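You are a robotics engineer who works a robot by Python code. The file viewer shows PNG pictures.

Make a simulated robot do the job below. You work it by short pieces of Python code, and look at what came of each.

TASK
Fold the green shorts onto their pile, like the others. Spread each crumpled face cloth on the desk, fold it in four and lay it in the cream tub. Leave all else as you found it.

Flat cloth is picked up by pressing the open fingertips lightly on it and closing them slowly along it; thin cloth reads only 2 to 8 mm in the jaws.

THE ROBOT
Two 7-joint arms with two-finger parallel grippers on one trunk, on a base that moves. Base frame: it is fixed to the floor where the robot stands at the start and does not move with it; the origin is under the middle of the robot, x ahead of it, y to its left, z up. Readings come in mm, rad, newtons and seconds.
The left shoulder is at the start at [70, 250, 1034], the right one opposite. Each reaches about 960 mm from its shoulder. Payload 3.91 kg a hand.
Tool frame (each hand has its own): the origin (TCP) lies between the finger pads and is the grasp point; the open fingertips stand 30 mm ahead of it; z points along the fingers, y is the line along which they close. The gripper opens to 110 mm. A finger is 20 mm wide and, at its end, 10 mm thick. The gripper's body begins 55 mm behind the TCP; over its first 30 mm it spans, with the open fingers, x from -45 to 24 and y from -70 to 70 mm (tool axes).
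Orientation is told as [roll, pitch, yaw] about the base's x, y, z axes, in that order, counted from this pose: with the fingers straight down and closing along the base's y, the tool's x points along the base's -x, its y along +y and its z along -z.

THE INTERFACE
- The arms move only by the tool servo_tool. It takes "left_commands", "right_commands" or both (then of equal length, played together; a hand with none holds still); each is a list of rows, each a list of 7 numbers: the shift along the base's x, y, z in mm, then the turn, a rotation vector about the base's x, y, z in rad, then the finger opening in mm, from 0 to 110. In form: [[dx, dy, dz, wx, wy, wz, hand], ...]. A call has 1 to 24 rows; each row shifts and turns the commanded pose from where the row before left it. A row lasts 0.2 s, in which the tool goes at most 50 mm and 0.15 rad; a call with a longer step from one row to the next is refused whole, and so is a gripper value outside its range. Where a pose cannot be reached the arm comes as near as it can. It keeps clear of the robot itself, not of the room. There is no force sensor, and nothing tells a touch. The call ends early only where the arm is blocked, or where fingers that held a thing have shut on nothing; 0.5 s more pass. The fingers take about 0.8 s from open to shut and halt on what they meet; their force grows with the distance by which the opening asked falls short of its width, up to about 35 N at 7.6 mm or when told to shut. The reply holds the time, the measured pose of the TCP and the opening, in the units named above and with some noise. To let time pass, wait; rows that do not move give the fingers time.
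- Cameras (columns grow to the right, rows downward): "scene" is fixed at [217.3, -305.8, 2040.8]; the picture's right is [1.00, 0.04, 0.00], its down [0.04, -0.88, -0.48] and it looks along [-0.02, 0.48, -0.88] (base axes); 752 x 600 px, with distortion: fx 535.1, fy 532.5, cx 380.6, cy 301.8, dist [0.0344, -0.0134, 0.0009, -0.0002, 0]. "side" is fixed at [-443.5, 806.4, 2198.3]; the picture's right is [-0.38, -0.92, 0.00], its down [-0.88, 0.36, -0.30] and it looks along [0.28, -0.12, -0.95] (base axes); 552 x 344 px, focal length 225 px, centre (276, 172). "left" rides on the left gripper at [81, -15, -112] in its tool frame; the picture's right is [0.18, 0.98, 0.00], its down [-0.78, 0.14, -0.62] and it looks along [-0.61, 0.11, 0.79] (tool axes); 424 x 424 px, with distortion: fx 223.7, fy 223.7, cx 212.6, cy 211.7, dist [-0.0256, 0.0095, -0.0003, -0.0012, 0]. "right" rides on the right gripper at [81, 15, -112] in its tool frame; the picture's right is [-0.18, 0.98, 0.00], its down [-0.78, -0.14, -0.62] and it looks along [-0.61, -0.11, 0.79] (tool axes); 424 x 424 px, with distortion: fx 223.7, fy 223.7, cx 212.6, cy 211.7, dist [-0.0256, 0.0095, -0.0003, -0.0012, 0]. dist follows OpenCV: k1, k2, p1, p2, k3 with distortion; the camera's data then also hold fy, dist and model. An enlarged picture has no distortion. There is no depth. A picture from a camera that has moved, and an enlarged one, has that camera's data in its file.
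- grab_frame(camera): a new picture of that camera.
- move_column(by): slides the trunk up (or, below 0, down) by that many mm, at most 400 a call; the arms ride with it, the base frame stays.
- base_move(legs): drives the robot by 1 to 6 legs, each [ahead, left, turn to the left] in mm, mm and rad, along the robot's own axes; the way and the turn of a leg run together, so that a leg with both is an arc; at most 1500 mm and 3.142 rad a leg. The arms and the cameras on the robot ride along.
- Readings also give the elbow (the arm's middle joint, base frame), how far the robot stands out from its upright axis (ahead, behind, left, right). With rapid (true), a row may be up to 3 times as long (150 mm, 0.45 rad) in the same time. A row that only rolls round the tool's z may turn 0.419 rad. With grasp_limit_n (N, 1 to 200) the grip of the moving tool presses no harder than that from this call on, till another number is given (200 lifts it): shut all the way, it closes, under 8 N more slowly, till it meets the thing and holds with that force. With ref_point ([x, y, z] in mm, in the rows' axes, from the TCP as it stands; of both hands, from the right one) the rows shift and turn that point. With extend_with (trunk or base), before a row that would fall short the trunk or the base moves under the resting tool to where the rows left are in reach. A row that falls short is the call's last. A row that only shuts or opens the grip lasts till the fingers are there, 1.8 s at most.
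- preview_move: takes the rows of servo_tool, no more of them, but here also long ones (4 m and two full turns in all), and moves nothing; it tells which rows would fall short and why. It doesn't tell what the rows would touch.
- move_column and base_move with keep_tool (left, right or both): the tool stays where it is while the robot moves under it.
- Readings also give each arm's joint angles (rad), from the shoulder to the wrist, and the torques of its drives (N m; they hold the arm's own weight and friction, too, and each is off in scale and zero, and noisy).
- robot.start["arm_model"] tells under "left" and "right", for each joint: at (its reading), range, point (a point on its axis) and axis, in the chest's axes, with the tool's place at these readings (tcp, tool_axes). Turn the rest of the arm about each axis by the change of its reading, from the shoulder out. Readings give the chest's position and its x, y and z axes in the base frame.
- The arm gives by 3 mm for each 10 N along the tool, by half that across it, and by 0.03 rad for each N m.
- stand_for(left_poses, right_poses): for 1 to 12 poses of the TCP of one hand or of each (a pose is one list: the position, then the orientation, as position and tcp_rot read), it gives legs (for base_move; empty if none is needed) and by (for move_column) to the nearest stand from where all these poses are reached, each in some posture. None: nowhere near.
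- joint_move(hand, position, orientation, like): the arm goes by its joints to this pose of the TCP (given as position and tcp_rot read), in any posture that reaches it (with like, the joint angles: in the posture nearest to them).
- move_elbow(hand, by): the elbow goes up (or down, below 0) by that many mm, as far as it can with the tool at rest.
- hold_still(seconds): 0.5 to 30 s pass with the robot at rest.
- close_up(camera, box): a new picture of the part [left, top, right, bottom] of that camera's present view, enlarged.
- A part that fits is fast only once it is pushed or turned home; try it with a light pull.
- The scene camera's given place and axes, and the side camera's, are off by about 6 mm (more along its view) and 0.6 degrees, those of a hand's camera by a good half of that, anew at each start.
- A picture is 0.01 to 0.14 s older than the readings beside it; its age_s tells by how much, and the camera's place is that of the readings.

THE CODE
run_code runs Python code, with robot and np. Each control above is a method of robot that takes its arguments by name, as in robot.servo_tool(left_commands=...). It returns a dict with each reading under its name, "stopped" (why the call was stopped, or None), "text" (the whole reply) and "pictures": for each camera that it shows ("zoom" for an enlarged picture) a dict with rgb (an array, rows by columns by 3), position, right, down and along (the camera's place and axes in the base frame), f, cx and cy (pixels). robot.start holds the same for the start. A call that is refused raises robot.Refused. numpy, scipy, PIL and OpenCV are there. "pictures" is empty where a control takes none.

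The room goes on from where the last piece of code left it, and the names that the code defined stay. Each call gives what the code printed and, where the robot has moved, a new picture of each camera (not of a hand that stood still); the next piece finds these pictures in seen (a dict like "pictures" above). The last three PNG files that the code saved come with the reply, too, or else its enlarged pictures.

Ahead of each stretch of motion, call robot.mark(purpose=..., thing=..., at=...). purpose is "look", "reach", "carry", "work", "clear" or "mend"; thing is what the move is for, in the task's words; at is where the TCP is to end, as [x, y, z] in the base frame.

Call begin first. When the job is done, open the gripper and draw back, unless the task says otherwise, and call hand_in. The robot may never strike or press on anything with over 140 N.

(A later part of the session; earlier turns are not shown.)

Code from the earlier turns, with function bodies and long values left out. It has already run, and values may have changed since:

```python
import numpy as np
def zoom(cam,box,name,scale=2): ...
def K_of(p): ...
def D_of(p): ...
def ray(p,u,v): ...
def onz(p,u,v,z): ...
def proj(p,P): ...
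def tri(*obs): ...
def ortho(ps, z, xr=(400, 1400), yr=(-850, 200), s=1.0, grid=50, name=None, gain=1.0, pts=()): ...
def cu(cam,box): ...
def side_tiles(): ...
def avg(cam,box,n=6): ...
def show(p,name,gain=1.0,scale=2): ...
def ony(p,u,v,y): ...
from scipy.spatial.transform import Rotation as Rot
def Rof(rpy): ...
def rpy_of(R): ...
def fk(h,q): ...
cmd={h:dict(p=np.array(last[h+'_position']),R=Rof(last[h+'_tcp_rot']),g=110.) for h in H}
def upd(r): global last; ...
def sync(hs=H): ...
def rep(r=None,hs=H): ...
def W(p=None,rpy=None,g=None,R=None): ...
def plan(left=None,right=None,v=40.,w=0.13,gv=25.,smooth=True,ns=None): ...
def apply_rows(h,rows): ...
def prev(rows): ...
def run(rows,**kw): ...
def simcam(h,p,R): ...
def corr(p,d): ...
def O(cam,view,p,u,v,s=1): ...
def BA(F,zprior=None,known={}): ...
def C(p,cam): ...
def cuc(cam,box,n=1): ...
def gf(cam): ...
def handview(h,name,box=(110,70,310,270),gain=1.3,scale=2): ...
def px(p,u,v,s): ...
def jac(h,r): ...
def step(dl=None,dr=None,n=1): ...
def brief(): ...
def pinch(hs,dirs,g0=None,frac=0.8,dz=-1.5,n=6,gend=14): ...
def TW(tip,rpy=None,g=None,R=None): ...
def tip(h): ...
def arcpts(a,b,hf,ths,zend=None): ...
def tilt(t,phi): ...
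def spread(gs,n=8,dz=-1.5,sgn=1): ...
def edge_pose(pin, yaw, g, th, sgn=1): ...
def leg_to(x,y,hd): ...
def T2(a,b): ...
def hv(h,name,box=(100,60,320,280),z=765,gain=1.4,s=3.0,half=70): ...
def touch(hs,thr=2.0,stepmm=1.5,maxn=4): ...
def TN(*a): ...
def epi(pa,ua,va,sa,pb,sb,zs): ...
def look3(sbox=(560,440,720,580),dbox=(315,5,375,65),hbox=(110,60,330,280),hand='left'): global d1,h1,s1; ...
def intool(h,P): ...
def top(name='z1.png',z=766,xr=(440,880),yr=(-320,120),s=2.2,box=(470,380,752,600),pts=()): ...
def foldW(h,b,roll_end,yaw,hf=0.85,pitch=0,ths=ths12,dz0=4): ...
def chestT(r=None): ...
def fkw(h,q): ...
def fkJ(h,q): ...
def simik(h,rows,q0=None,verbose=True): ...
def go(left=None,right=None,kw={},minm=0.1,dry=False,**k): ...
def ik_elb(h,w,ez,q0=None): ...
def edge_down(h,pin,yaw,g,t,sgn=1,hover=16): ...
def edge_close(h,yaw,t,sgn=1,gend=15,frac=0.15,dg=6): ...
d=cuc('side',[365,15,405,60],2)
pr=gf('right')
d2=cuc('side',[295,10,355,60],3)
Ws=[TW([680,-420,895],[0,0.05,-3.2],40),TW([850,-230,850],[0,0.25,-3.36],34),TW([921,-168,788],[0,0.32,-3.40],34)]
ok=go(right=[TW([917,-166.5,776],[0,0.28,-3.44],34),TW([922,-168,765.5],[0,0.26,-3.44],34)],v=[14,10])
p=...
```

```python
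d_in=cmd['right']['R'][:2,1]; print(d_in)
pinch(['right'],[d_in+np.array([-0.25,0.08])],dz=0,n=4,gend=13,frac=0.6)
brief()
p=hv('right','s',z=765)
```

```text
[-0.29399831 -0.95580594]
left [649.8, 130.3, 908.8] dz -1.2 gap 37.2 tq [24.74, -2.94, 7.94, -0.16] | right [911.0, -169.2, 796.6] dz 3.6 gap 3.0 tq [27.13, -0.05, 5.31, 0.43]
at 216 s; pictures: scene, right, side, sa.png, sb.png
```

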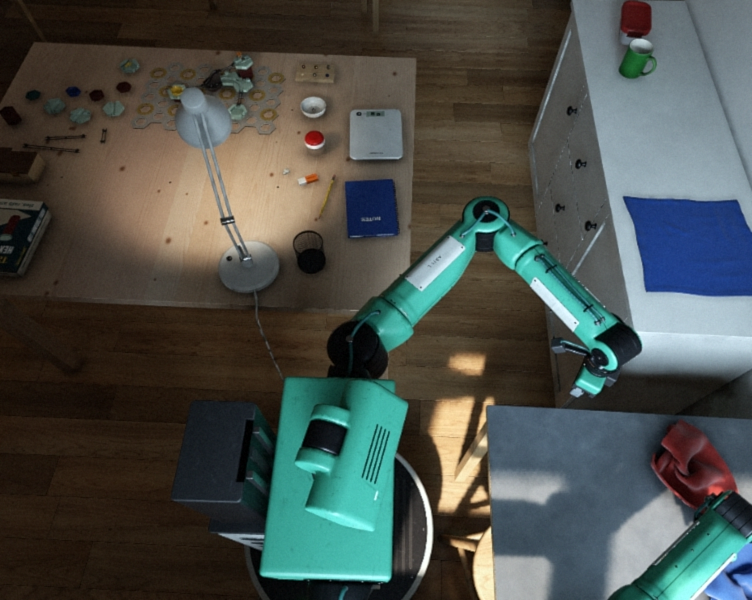

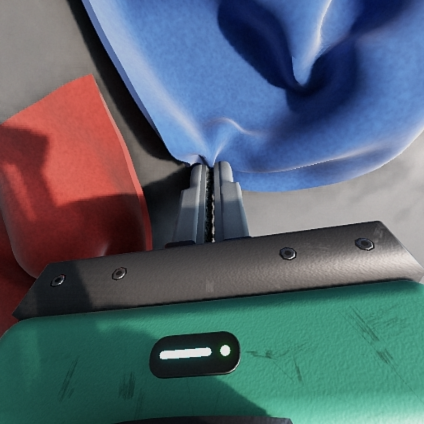

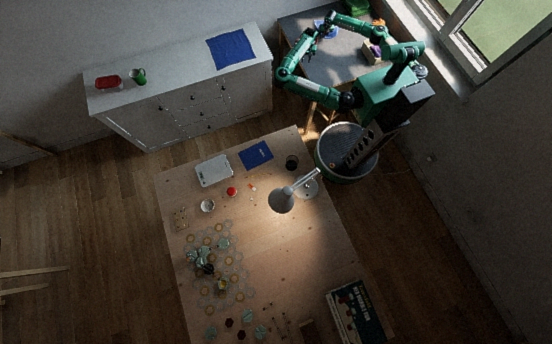

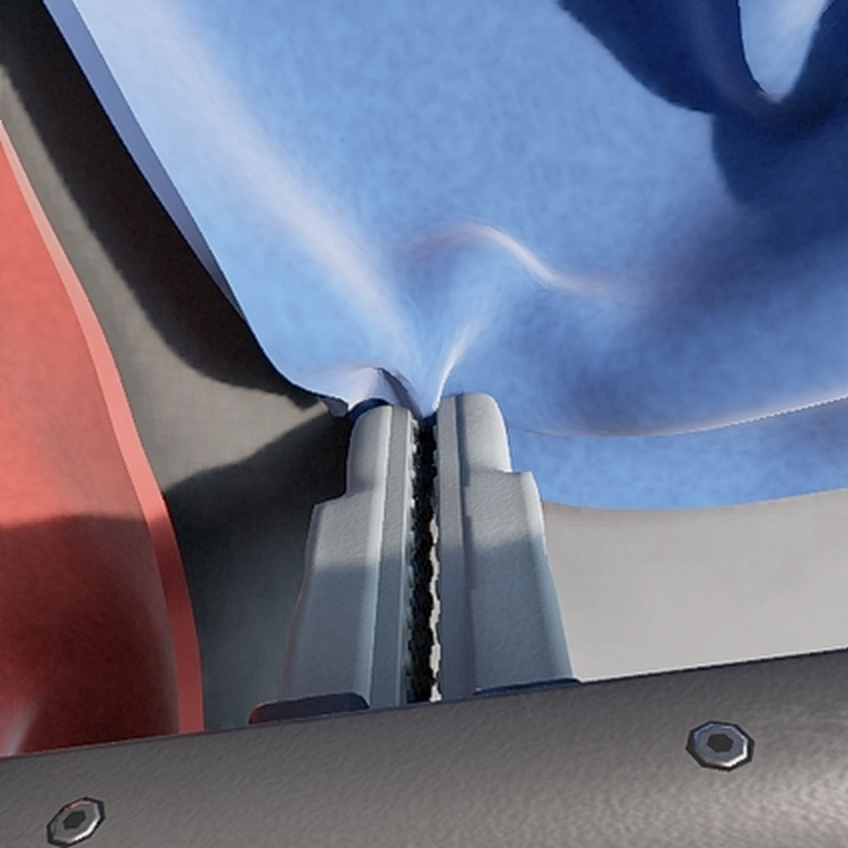

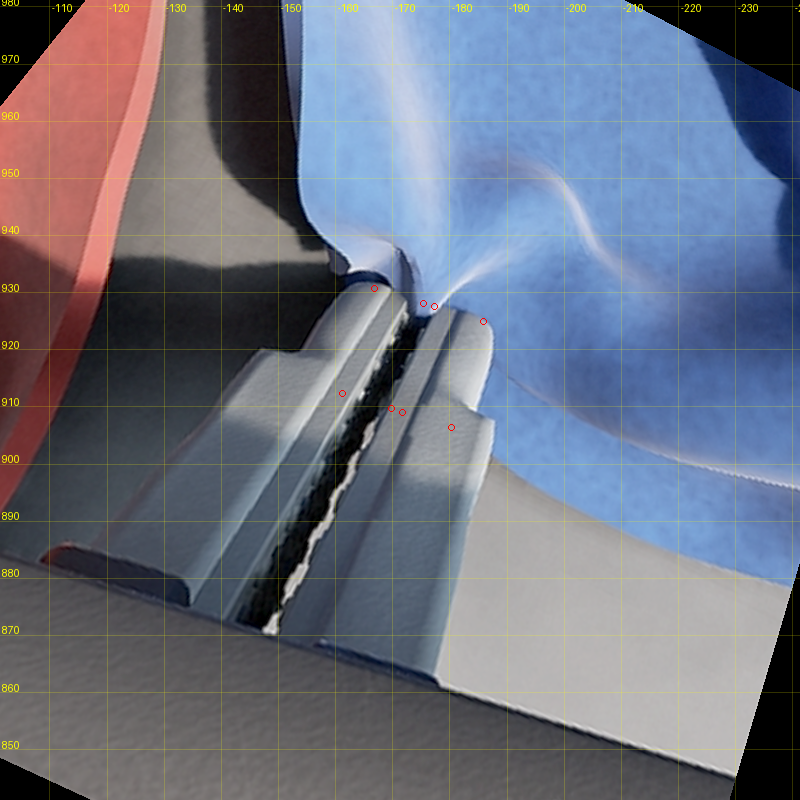

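```python
robot.mark(purpose="work",thing="blue face cloth",at=[650,-190,1170])
ok=go(right=[TW([895,-178,810],[0,0.24,-3.38]),TW([835,-190,930],[0,0.15,-3.05])],v=[20,40])
brief()
p=cuc('right',[100,60,320,280]); show(p,'s1.png',1.4,2)
d=cuc('side',[305,5,375,65],2); show(d,'s2.png',1.6,2)
s=cuc('scene',[600,420,752,600],2); show(s,'s3.png',1.4,1.4)
```

```text
left [650.0, 130.1, 908.7] dz -1.3 gap 37.2 tq [24.87, -2.56, 8.01, -0.39] | right [829.8, -190.6, 960.7] dz 1.0 gap 2.6 tq [29.71, -0.05, 9.62, -0.38]
at 220 s; pictures: scene, right, side, s1.png, s2.png, s3.png
```

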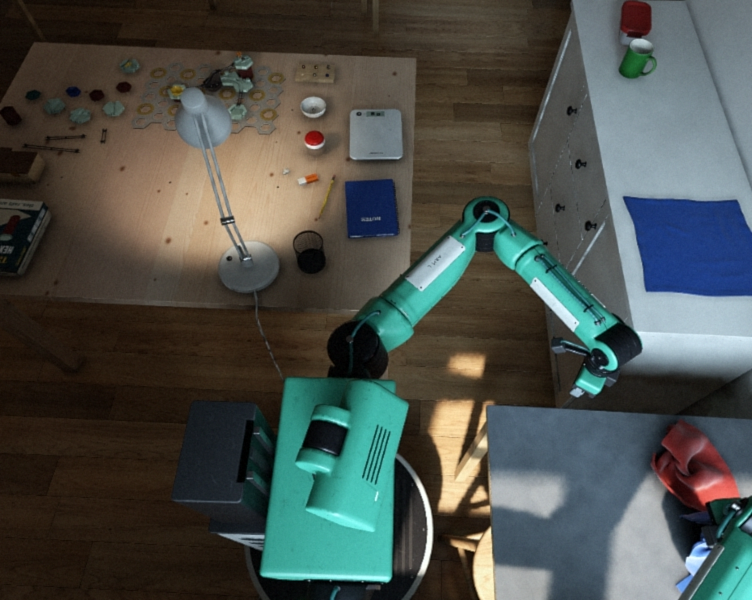

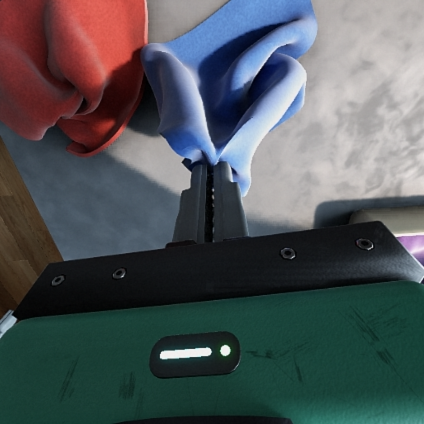

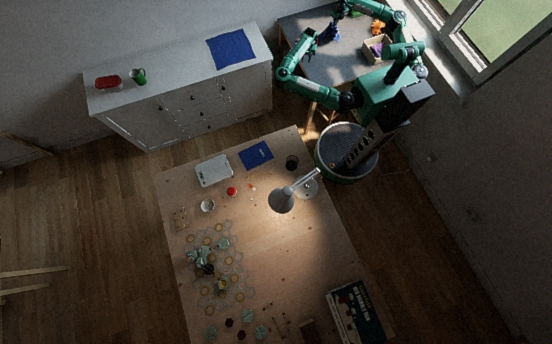

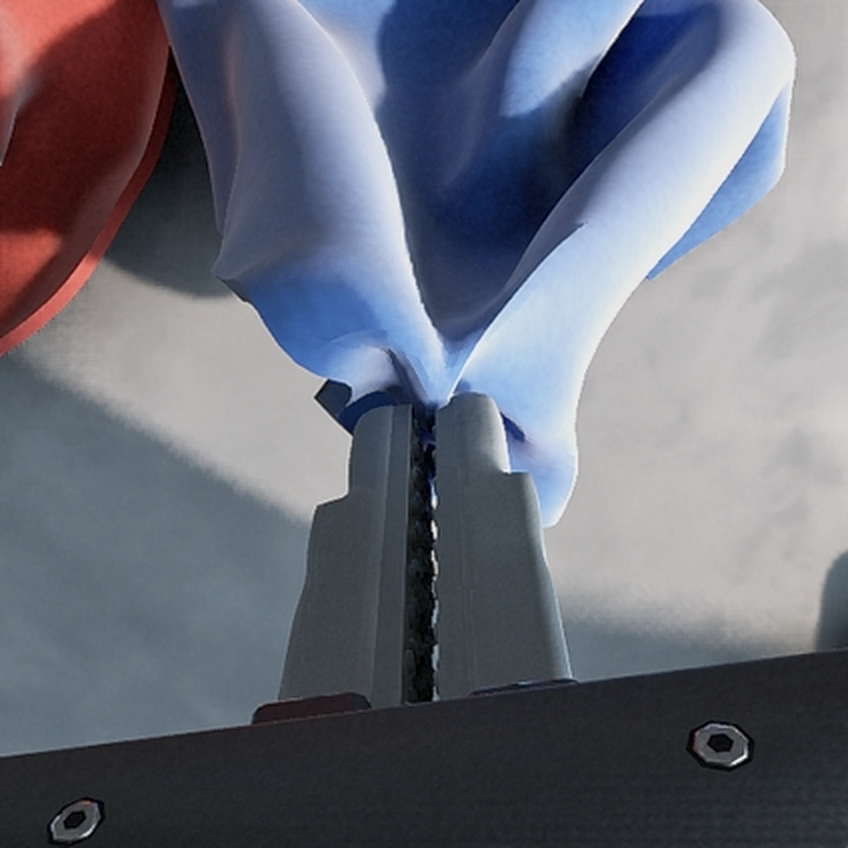

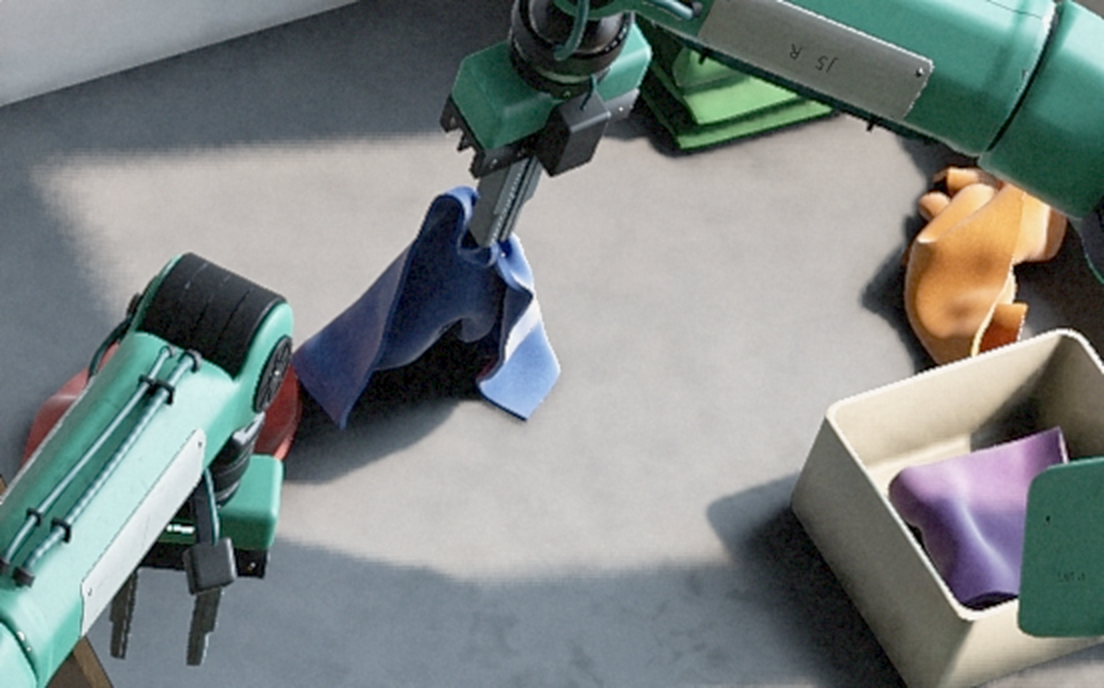

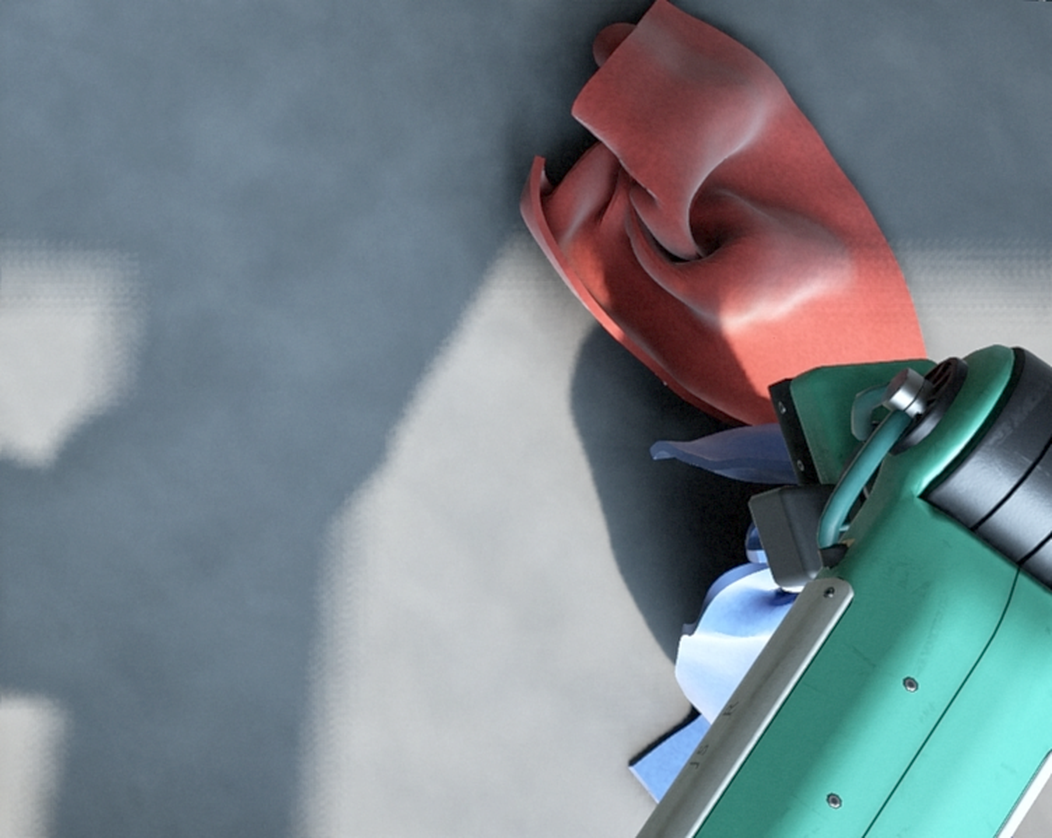

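```python
ok=go(right=[TW([740,-200,1060],[0,0.06,-2.65]),TW([650,-190,1140],[0,0,-2.25])],v=[40,30])
rep()
p=cuc('right',[80,0,340,280]); show(p,'s1.png',1.4,2)
d=cuc('side',[315,5,385,65],2); show(d,'s2.png',1.9,2)
s=cuc('scene',[560,420,752,600],2); show(s,'s3.png',1.5,1.4)
```

```text
sim right: margins [ 0.99  0.68  1.08  1.1   1.32 -0.02  2.32] q_end [ 1.98  0.33 -1.29  1.37 -1.24  2.03  0.29] elbow_end [ 507. -487. 1191.] min y -490 min z 1109
NOT RUN: every row is in reach (limit warning)
left [650.0, 130.1, 908.7] [0.005, 0.002, -0.496] gap 37.2 cmd [650. 130. 910.] elb [413.7, 417.1, 1088.2] 
    q [1.782, 0.876, -1.665, 1.838, 1.71, -1.602, 0.456] tq [24.87, -2.56, 8.01, -0.39, -0.14, 0.03, 0.0]
right [829.8, -190.6, 960.7] [0.004, 0.154, -3.053] gap 2.6 cmd [ 830.5 -190.4  959.7] elb [541.9, -457.1, 1094.3] 
    q [1.724, 0.253, -1.513, 1.093, -1.595, 1.613, 0.759] tq [29.71, -0.05, 9.62, -0.38, -0.27, -0.07, -0.13]
base [78.6, -130.1, 0.008] chest [86.7, -129.0, 1032.5] t 218.7
at 220 s; pictures: scene, side, s1.png, s2.png, s3.png
```

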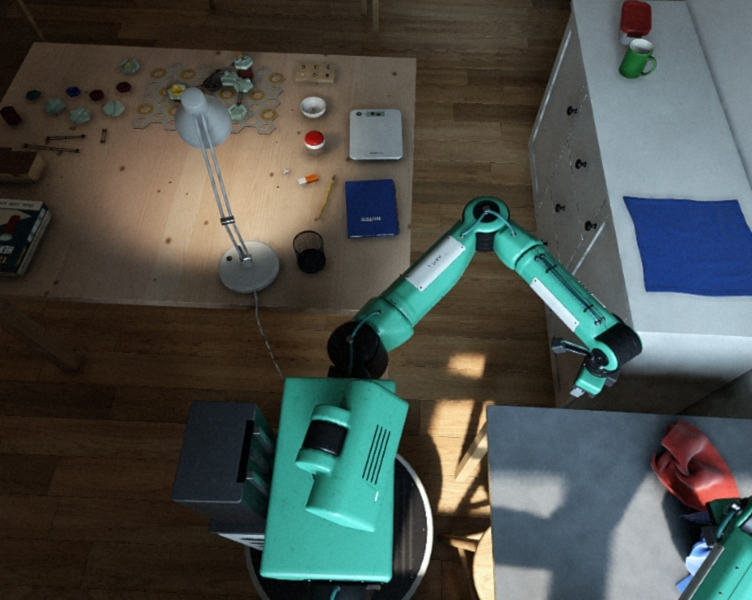

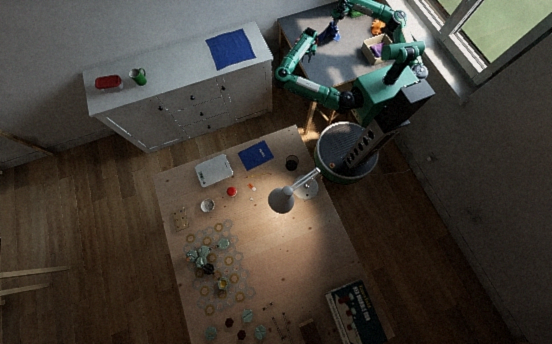

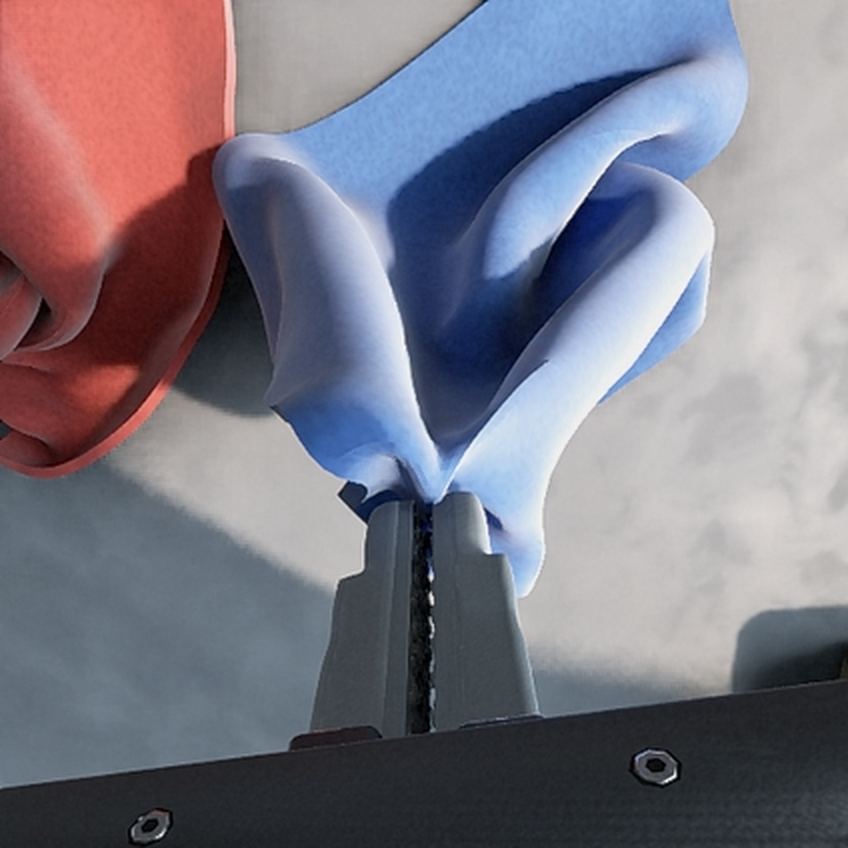

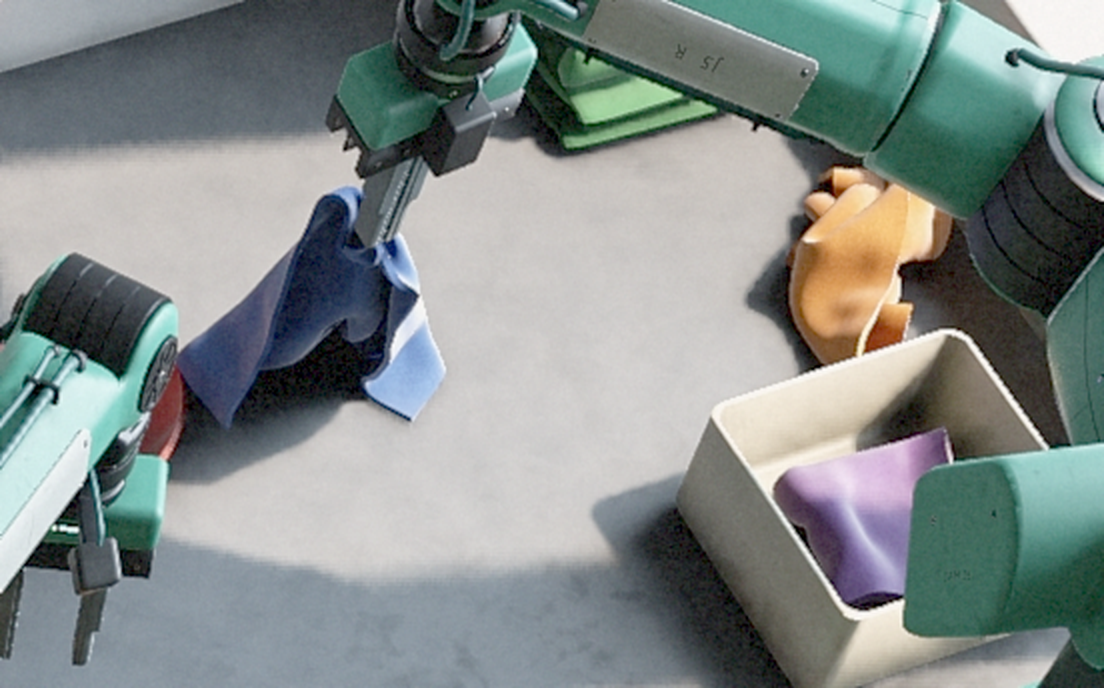

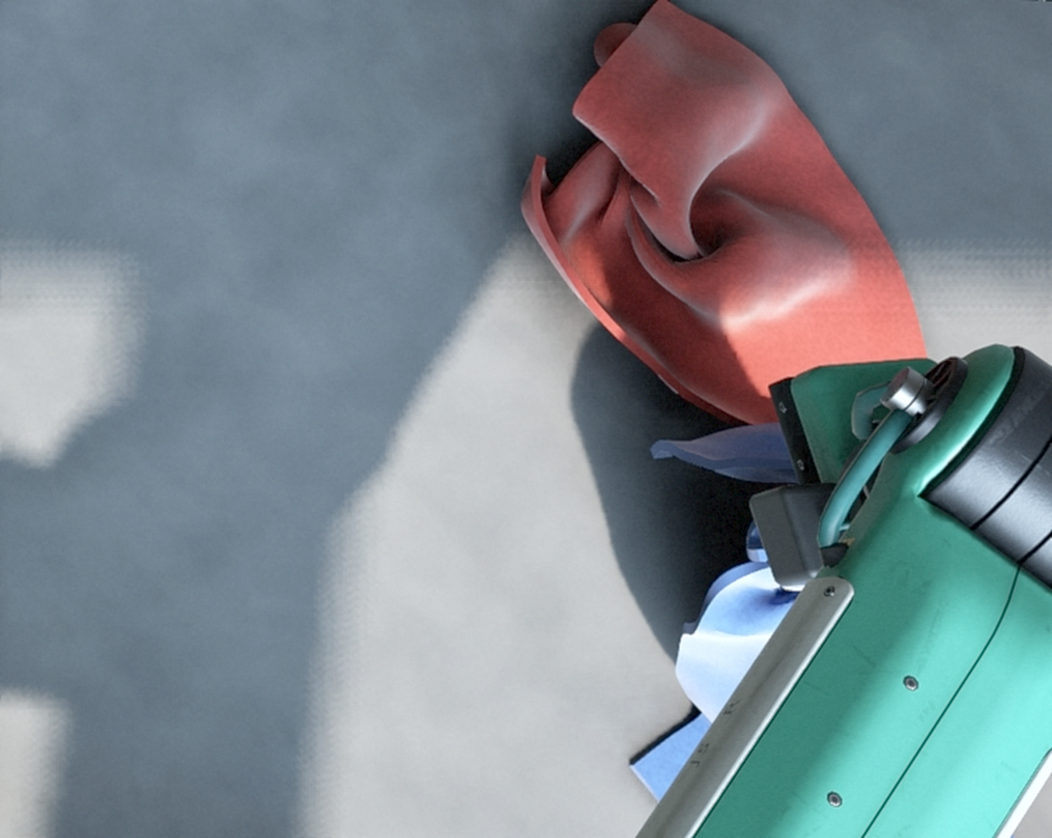

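```python
def Rt(yaw,az,t):
    ax=np.array([np.sin(az),-np.cos(az),0.])   # tilts the fingers towards azimuth az
    return Rot.from_rotvec(ax*t).as_matrix()@Rof([0,0,yaw])
print(Rt(0,0,0.3)[:,2],Rt(-2,1.0,0.3)[:,2])
ok=go(right=[TW([745,-200,1040],R=Rt(-2.65,0.6,0.22)),TW([660,-190,1110],R=Rt(-2.25,1.0,0.3))],v=[40,30])
rep()
if ok:
    h1=cuc('right',[80,0,340,280]); show(h1,'s1.png',1.4,2)
    d1=cuc('side',[315,5,385,65],2); show(d1,'s2.png',1.9,2)
    s1=cuc('scene',[560,420,752,600],2); show(s1,'s3.png',1.5,1.4)
```

```text
[ 0.29552021  0.         -0.95533649] [ 0.15967025  0.24867168 -0.95533649]
left [650.3, 129.9, 908.6] [0.005, 0.002, -0.496] gap 37.2 cmd [650. 130. 910.] elb [413.7, 417.1, 1088.2] 
    q [1.78, 0.876, -1.667, 1.836, 1.709, -1.6, 0.454] tq [24.65, -2.38, 7.54, 0.41, -0.17, 0.01, -0.03]
right [655.0, -197.9, 1139.8] [-0.035, 0.298, -2.253] gap 2.4 cmd [ 655.2 -197.5 1138.7] elb [494.0, -552.1, 1156.0] 
    q [1.901, 0.501, -1.248, 1.604, -1.304, 1.726, 0.321] tq [23.75, -1.34, 9.52, -2.01, -0.32, -0.26, -0.06]
base [78.6, -130.1, 0.008] chest [86.3, -129.0, 1033.5] t 221.9
at 225 s; pictures: scene, right, side, s1.png, s2.png, s3.png
```

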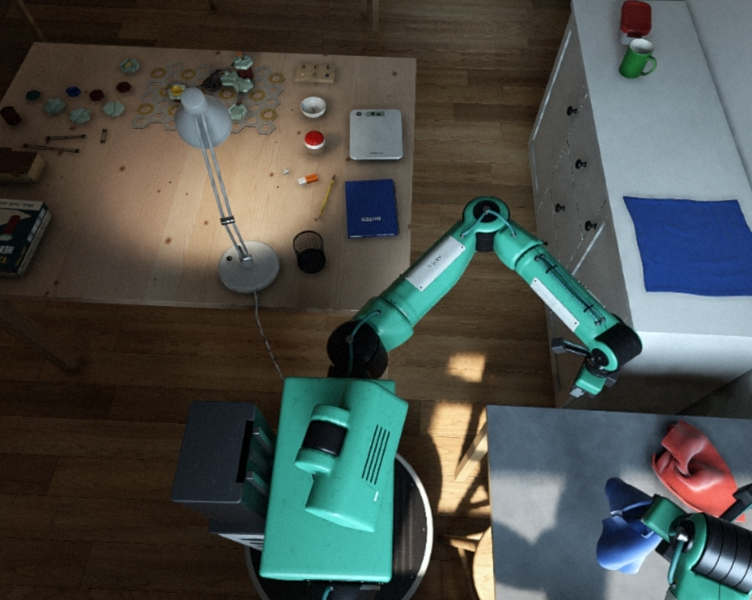

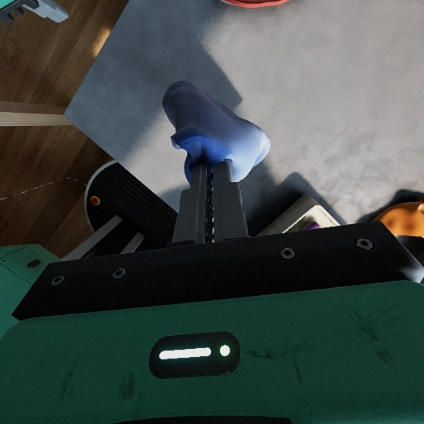

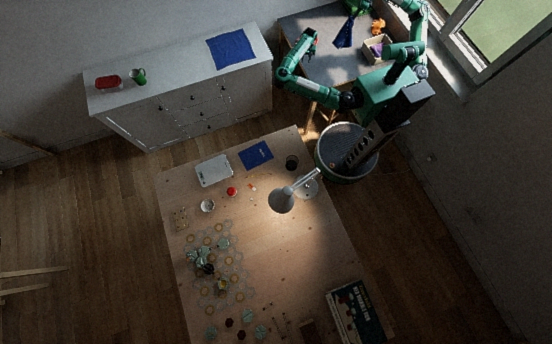

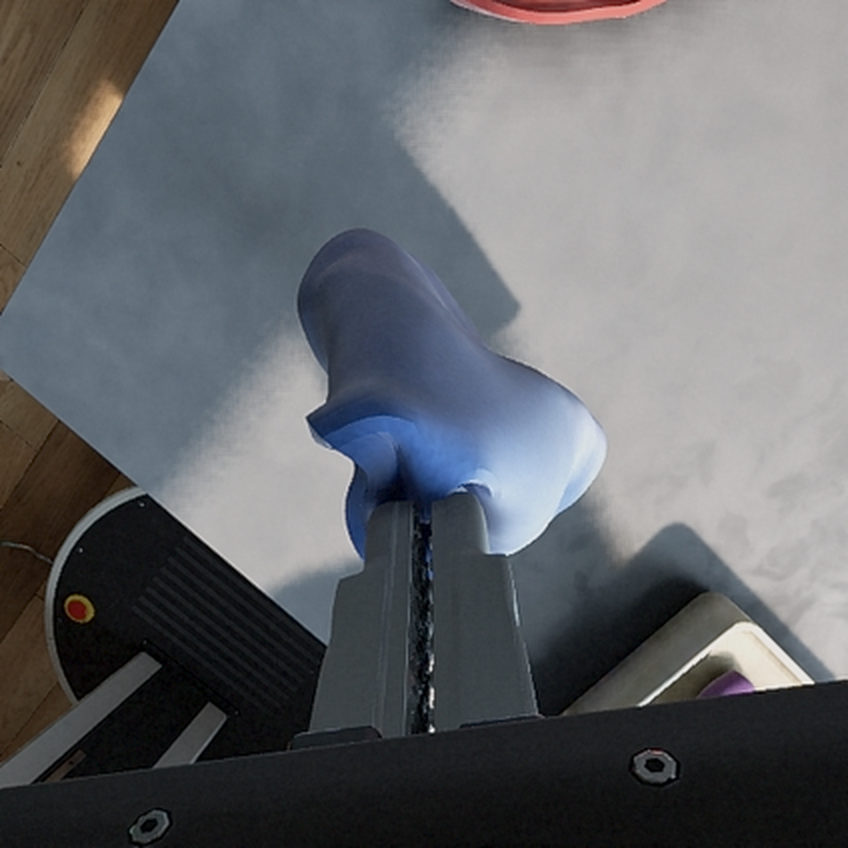

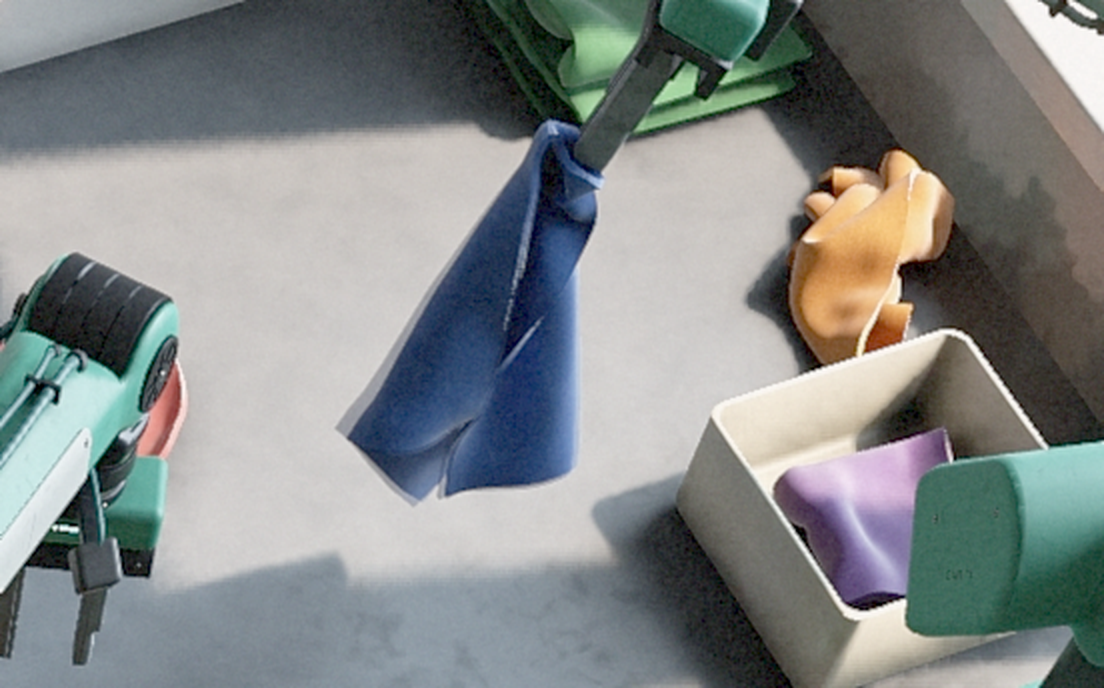

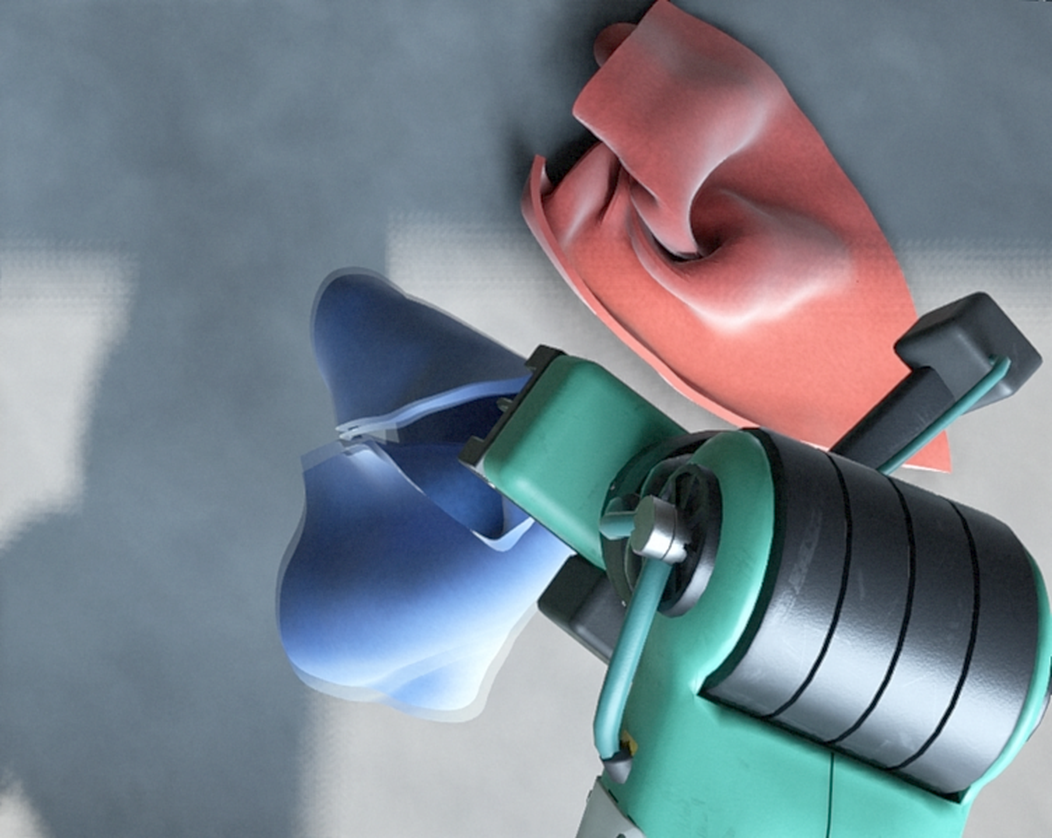

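```python
d1=cuc('side',[330,12,365,52]); show(d1,'s2.png',2.2,2.4)
s1=cuc('scene',[585,465,690,585]); show(s1,'s3.png',1.7,1.6)
l1=gf('left'); show(l1,'s1.png',1.5,2)
```

```text
at 229 s; pictures: s2.png, s3.png, s1.png
```

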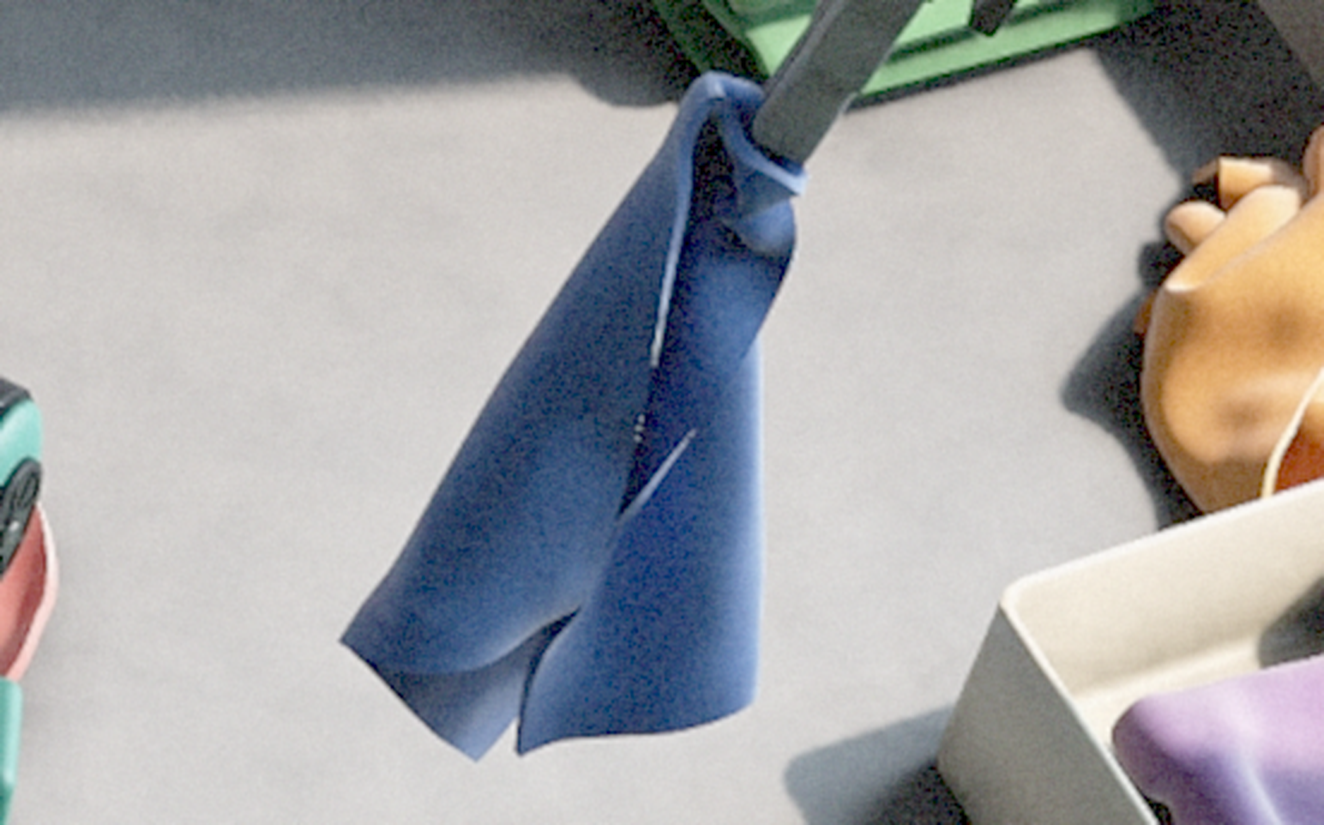

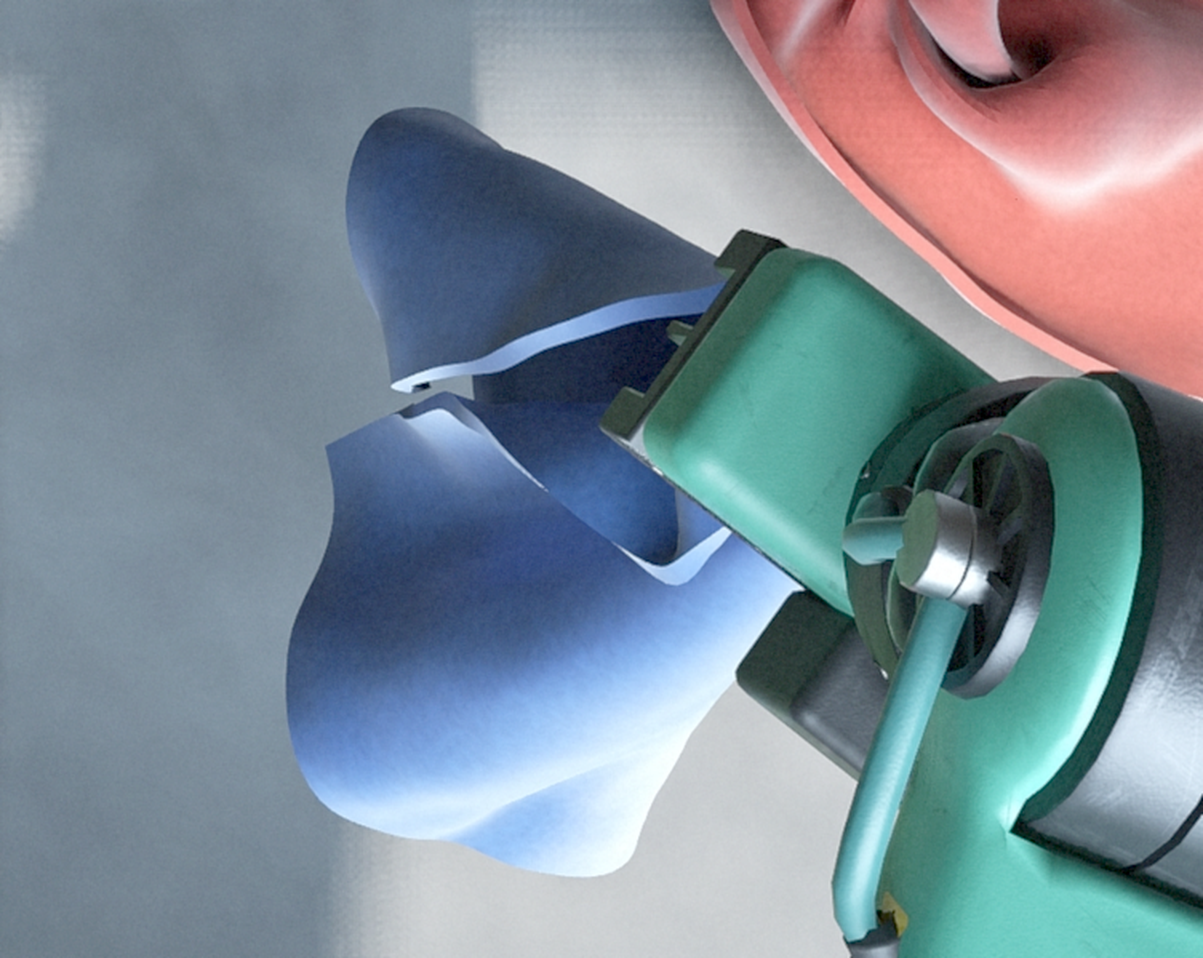

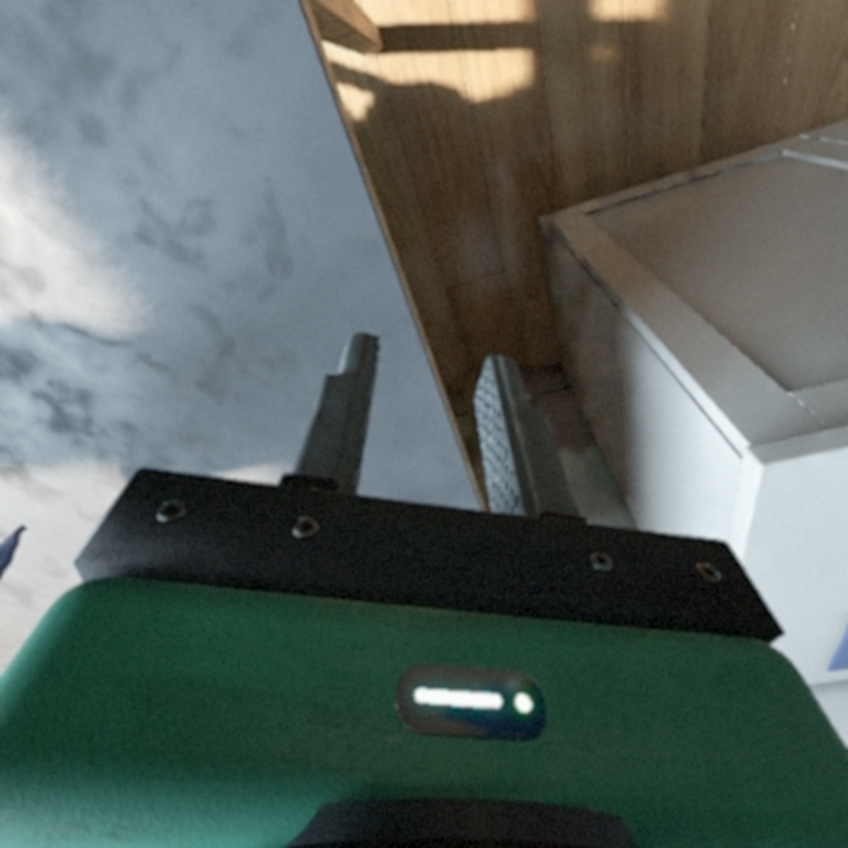

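```python
print('b2',TN((s1,392,386,1.6),(d1,584,604,2.4)))
print('b4',TN((s1,327,447,1.6),(d1,520,755,2.4)))
print('b3',TN((l1,22,526,2),(d1,478,760,2.4)))
print('lobe',TN((s1,410,108,1.6),(d1,341,640,2.4)))
print(epi(s1,392,386,1.6,d1,2.4,[960,940,920,900,880]))
print(epi(s1,445,400,1.6,d1,2.4,[1000,980,960,940,920]))
print(epi(s1,680,585,1.6,d1,2.4,[1100,1080,1060,1040,1020]))
print(tip('right'), proj(d1,[tip('right')])*2.4)
```

```text
b2 (array([ 641.5, -149.9,  961.9]), [0.0, 0.0])
b4 (array([ 652.8, -154.2,  887.3]), [0.4, 0.4])
b3 (array([ 714.1, -188. ,  820. ]), [0.5, 0.5])
lobe (array([669. , -79.6, 943.2]), [5.4, 5.4])
[(960, [642.0, -150.0, 960.0], [580.0, 607.0]), (940, [650.0, -147.0, 940.0], [546.0, 642.0]), (920, [658.0, -144.0, 920.0], [513.0, 676.0]), (900, [666.0, -141.0, 900.0], [480.0, 710.0]), (880, [674.0, -138.0, 880.0], [449.0, 743.0])]
[(1000, [638.0, -158.0, 1000.0], [642.0, 507.0]), (980, [646.0, -155.0, 980.0], [606.0, 543.0]), (960, [654.0, -152.0, 960.0], [571.0, 580.0]), (940, [662.0, -149.0, 940.0], [537.0, 615.0]), (920, [670.0, -147.0, 920.0], [503.0, 649.0])]
[(1100, [639.0, -205.0, 1100.0], [867.0, 184.0]), (1080, [648.0, -203.0, 1080.0], [827.0, 225.0]), (1060, [657.0, -201.0, 1060.0], [787.0, 265.0]), (1040, [666.0, -198.0, 1040.0], [749.0, 304.0]), (1020, [675.0, -196.0, 1020.0], [711.0, 342.0])]
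[ 660. -190. 1110.] [[804.54574483 120.04458533]]
at 229 s; pictures: none, as the robot has not moved
```

```python
s0=gf('scene'); d0=gf('side')
dd=cuc('side',[225,10,305,70]); show(dd,'s1.png',1.6,2)
ss=cuc('scene',[520,180,752,430]); show(ss,'s2.png',1.3,1.3)
def Rdir(az,el):  # left-style: fingers along (az,el), camera below
    return Rof([0,-(np.pi/2+el),az])
print(Rdir(-1.83,0.35)[:,2],Rdir(-1.83,0.35)[:,0])
b=np.array([653,-154,887+130+12.]); Rl=Rdir(-1.83,0.35)
Lw=[TW([660,60,900],[0,-0.9,-1.2],32),TW(b-90*Rl[:,2],R=Rl,g=30)]
Rw=[TW([660,-190,1180],R=Rt(-2.25,1.0,0.36)),TW([660,-190,1240],R=Rt(-2.25,1.0,0.42))]
go(left=Lw+[TW(b+20*Rl[:,2],R=Rl,g=30)],right=Rw+[None],dry=True)
```

```text
[-0.24077147 -0.9079924   0.34289781] [-0.08788845 -0.3314431  -0.93937271]
 sim left: margins [ 1.21  0.89  0.93  0.53 -0.09  0.49  1.48] q_end [ 1.05  0.49 -1.01  1.61  2.9  -0.87 -1.48] elbow_end [468. 299. 864.] min y 299 min z 859
 sim right: margins [0.92 0.83 1.32 0.93 1.56 0.2  2.69] q_end [ 2.05  0.43 -1.16  1.37 -1.25  1.8   0.25] elbow_end [ 481. -526. 1213.] min y -549 min z 1159
NOT RUN: every row is in reach (limit warning)
at 229 s; pictures: scene, side, s1.png, s2.png
```

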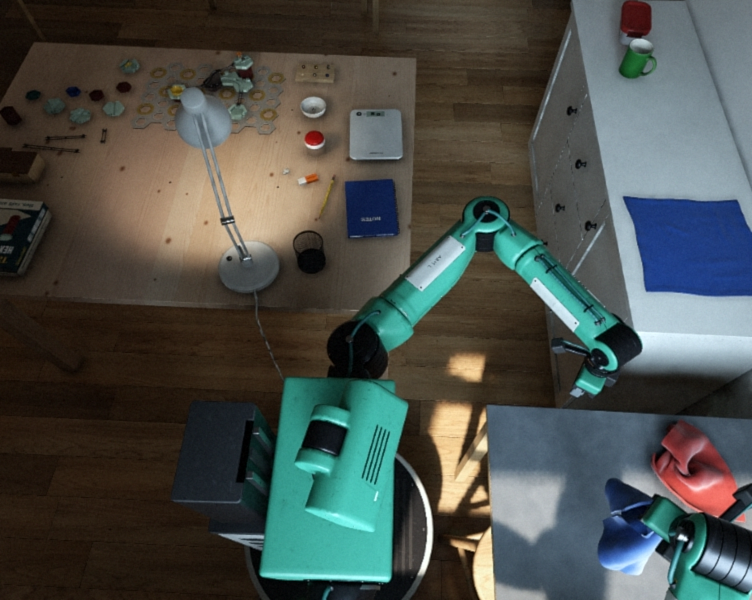

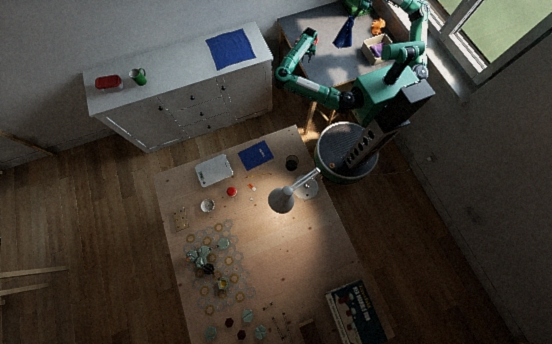

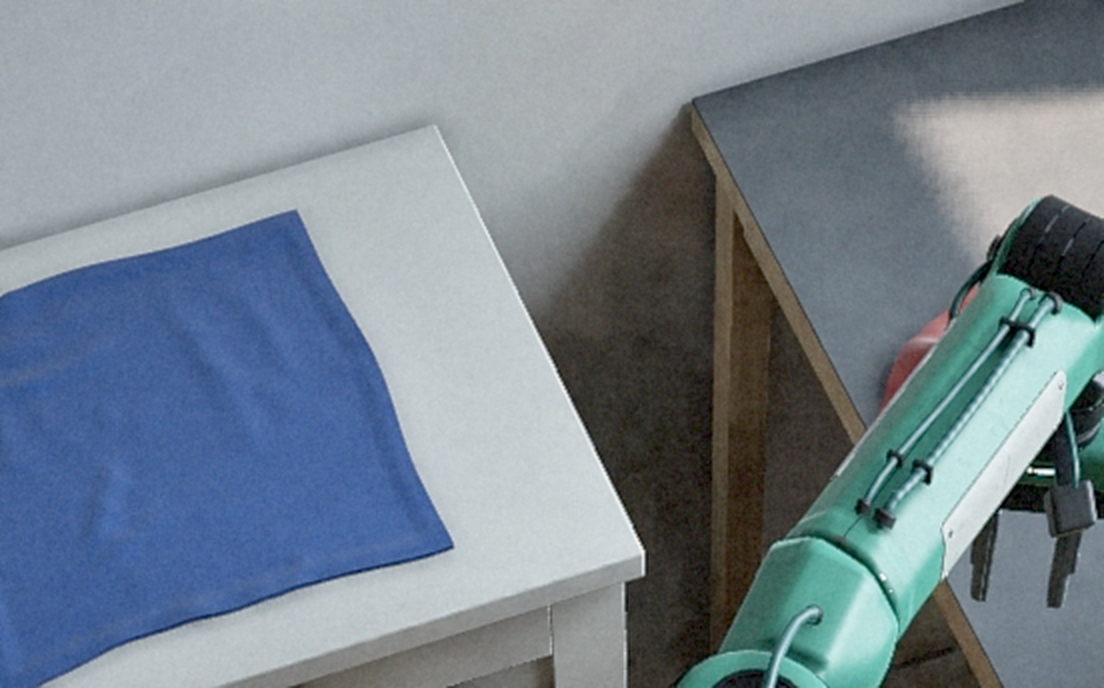

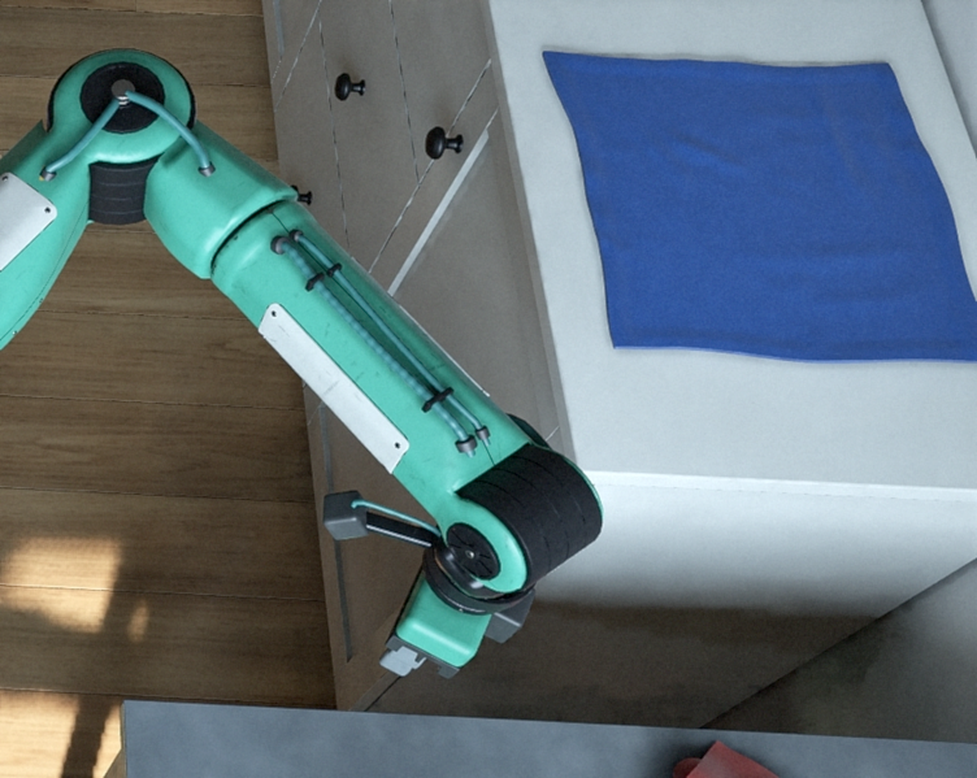

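```python
print('dresser',TN((dd,642,552,2),(ss,577,470,1.3)))
for el,dz in((0.0,60),(0.1,60),(0.0,100),(0.12,100)):
    b=np.array([653,-154,887+dz+12.]); Rl=Rdir(-1.70,el)
    Lw=[TW([660,50,900],[0,-0.8,-1.1],32),TW(b-80*Rl[:,2],R=Rl,g=28)]
    print(el,dz); go(left=Lw+[TW(b+20*Rl[:,2],R=Rl,g=28)],dry=True)
```

```text
dresser (array([837.6, 313.6, 801.5]), [1.6, 1.6])
0.0 60
 sim left: margins [1.21 1.   0.93 0.49 0.21 0.49 1.66] q_end [ 1.12  0.6  -1.14  1.7   2.57 -0.75 -1.27] elbow_end [459. 335. 892.] min y 335 min z 892
NOT RUN: every row is in reach 
0.1 60
 sim left: margins [1.21 0.98 0.93 0.49 0.14 0.49 1.58] q_end [ 1.05  0.58 -1.08  1.69  2.64 -0.75 -1.37] elbow_end [452. 328. 869.] min y 328 min z 869
NOT RUN: every row is in reach 
0.0 100
 sim left: margins [1.21 1.   0.93 0.49 0.2  0.49 1.74] q_end [ 1.19  0.6  -1.13  1.71  2.57 -0.74 -1.19] elbow_end [467. 336. 913.] min y 336 min z 913
NOT RUN: every row is in reach 
0.12 100
 sim left: margins [1.21 0.98 0.93 0.49 0.13 0.49 1.63] q_end [ 1.1   0.58 -1.07  1.71  2.65 -0.73 -1.31] elbow_end [461. 329. 885.] min y 329 min z 884
NOT RUN: every row is in reach
at 229 s; pictures: scene, side
```

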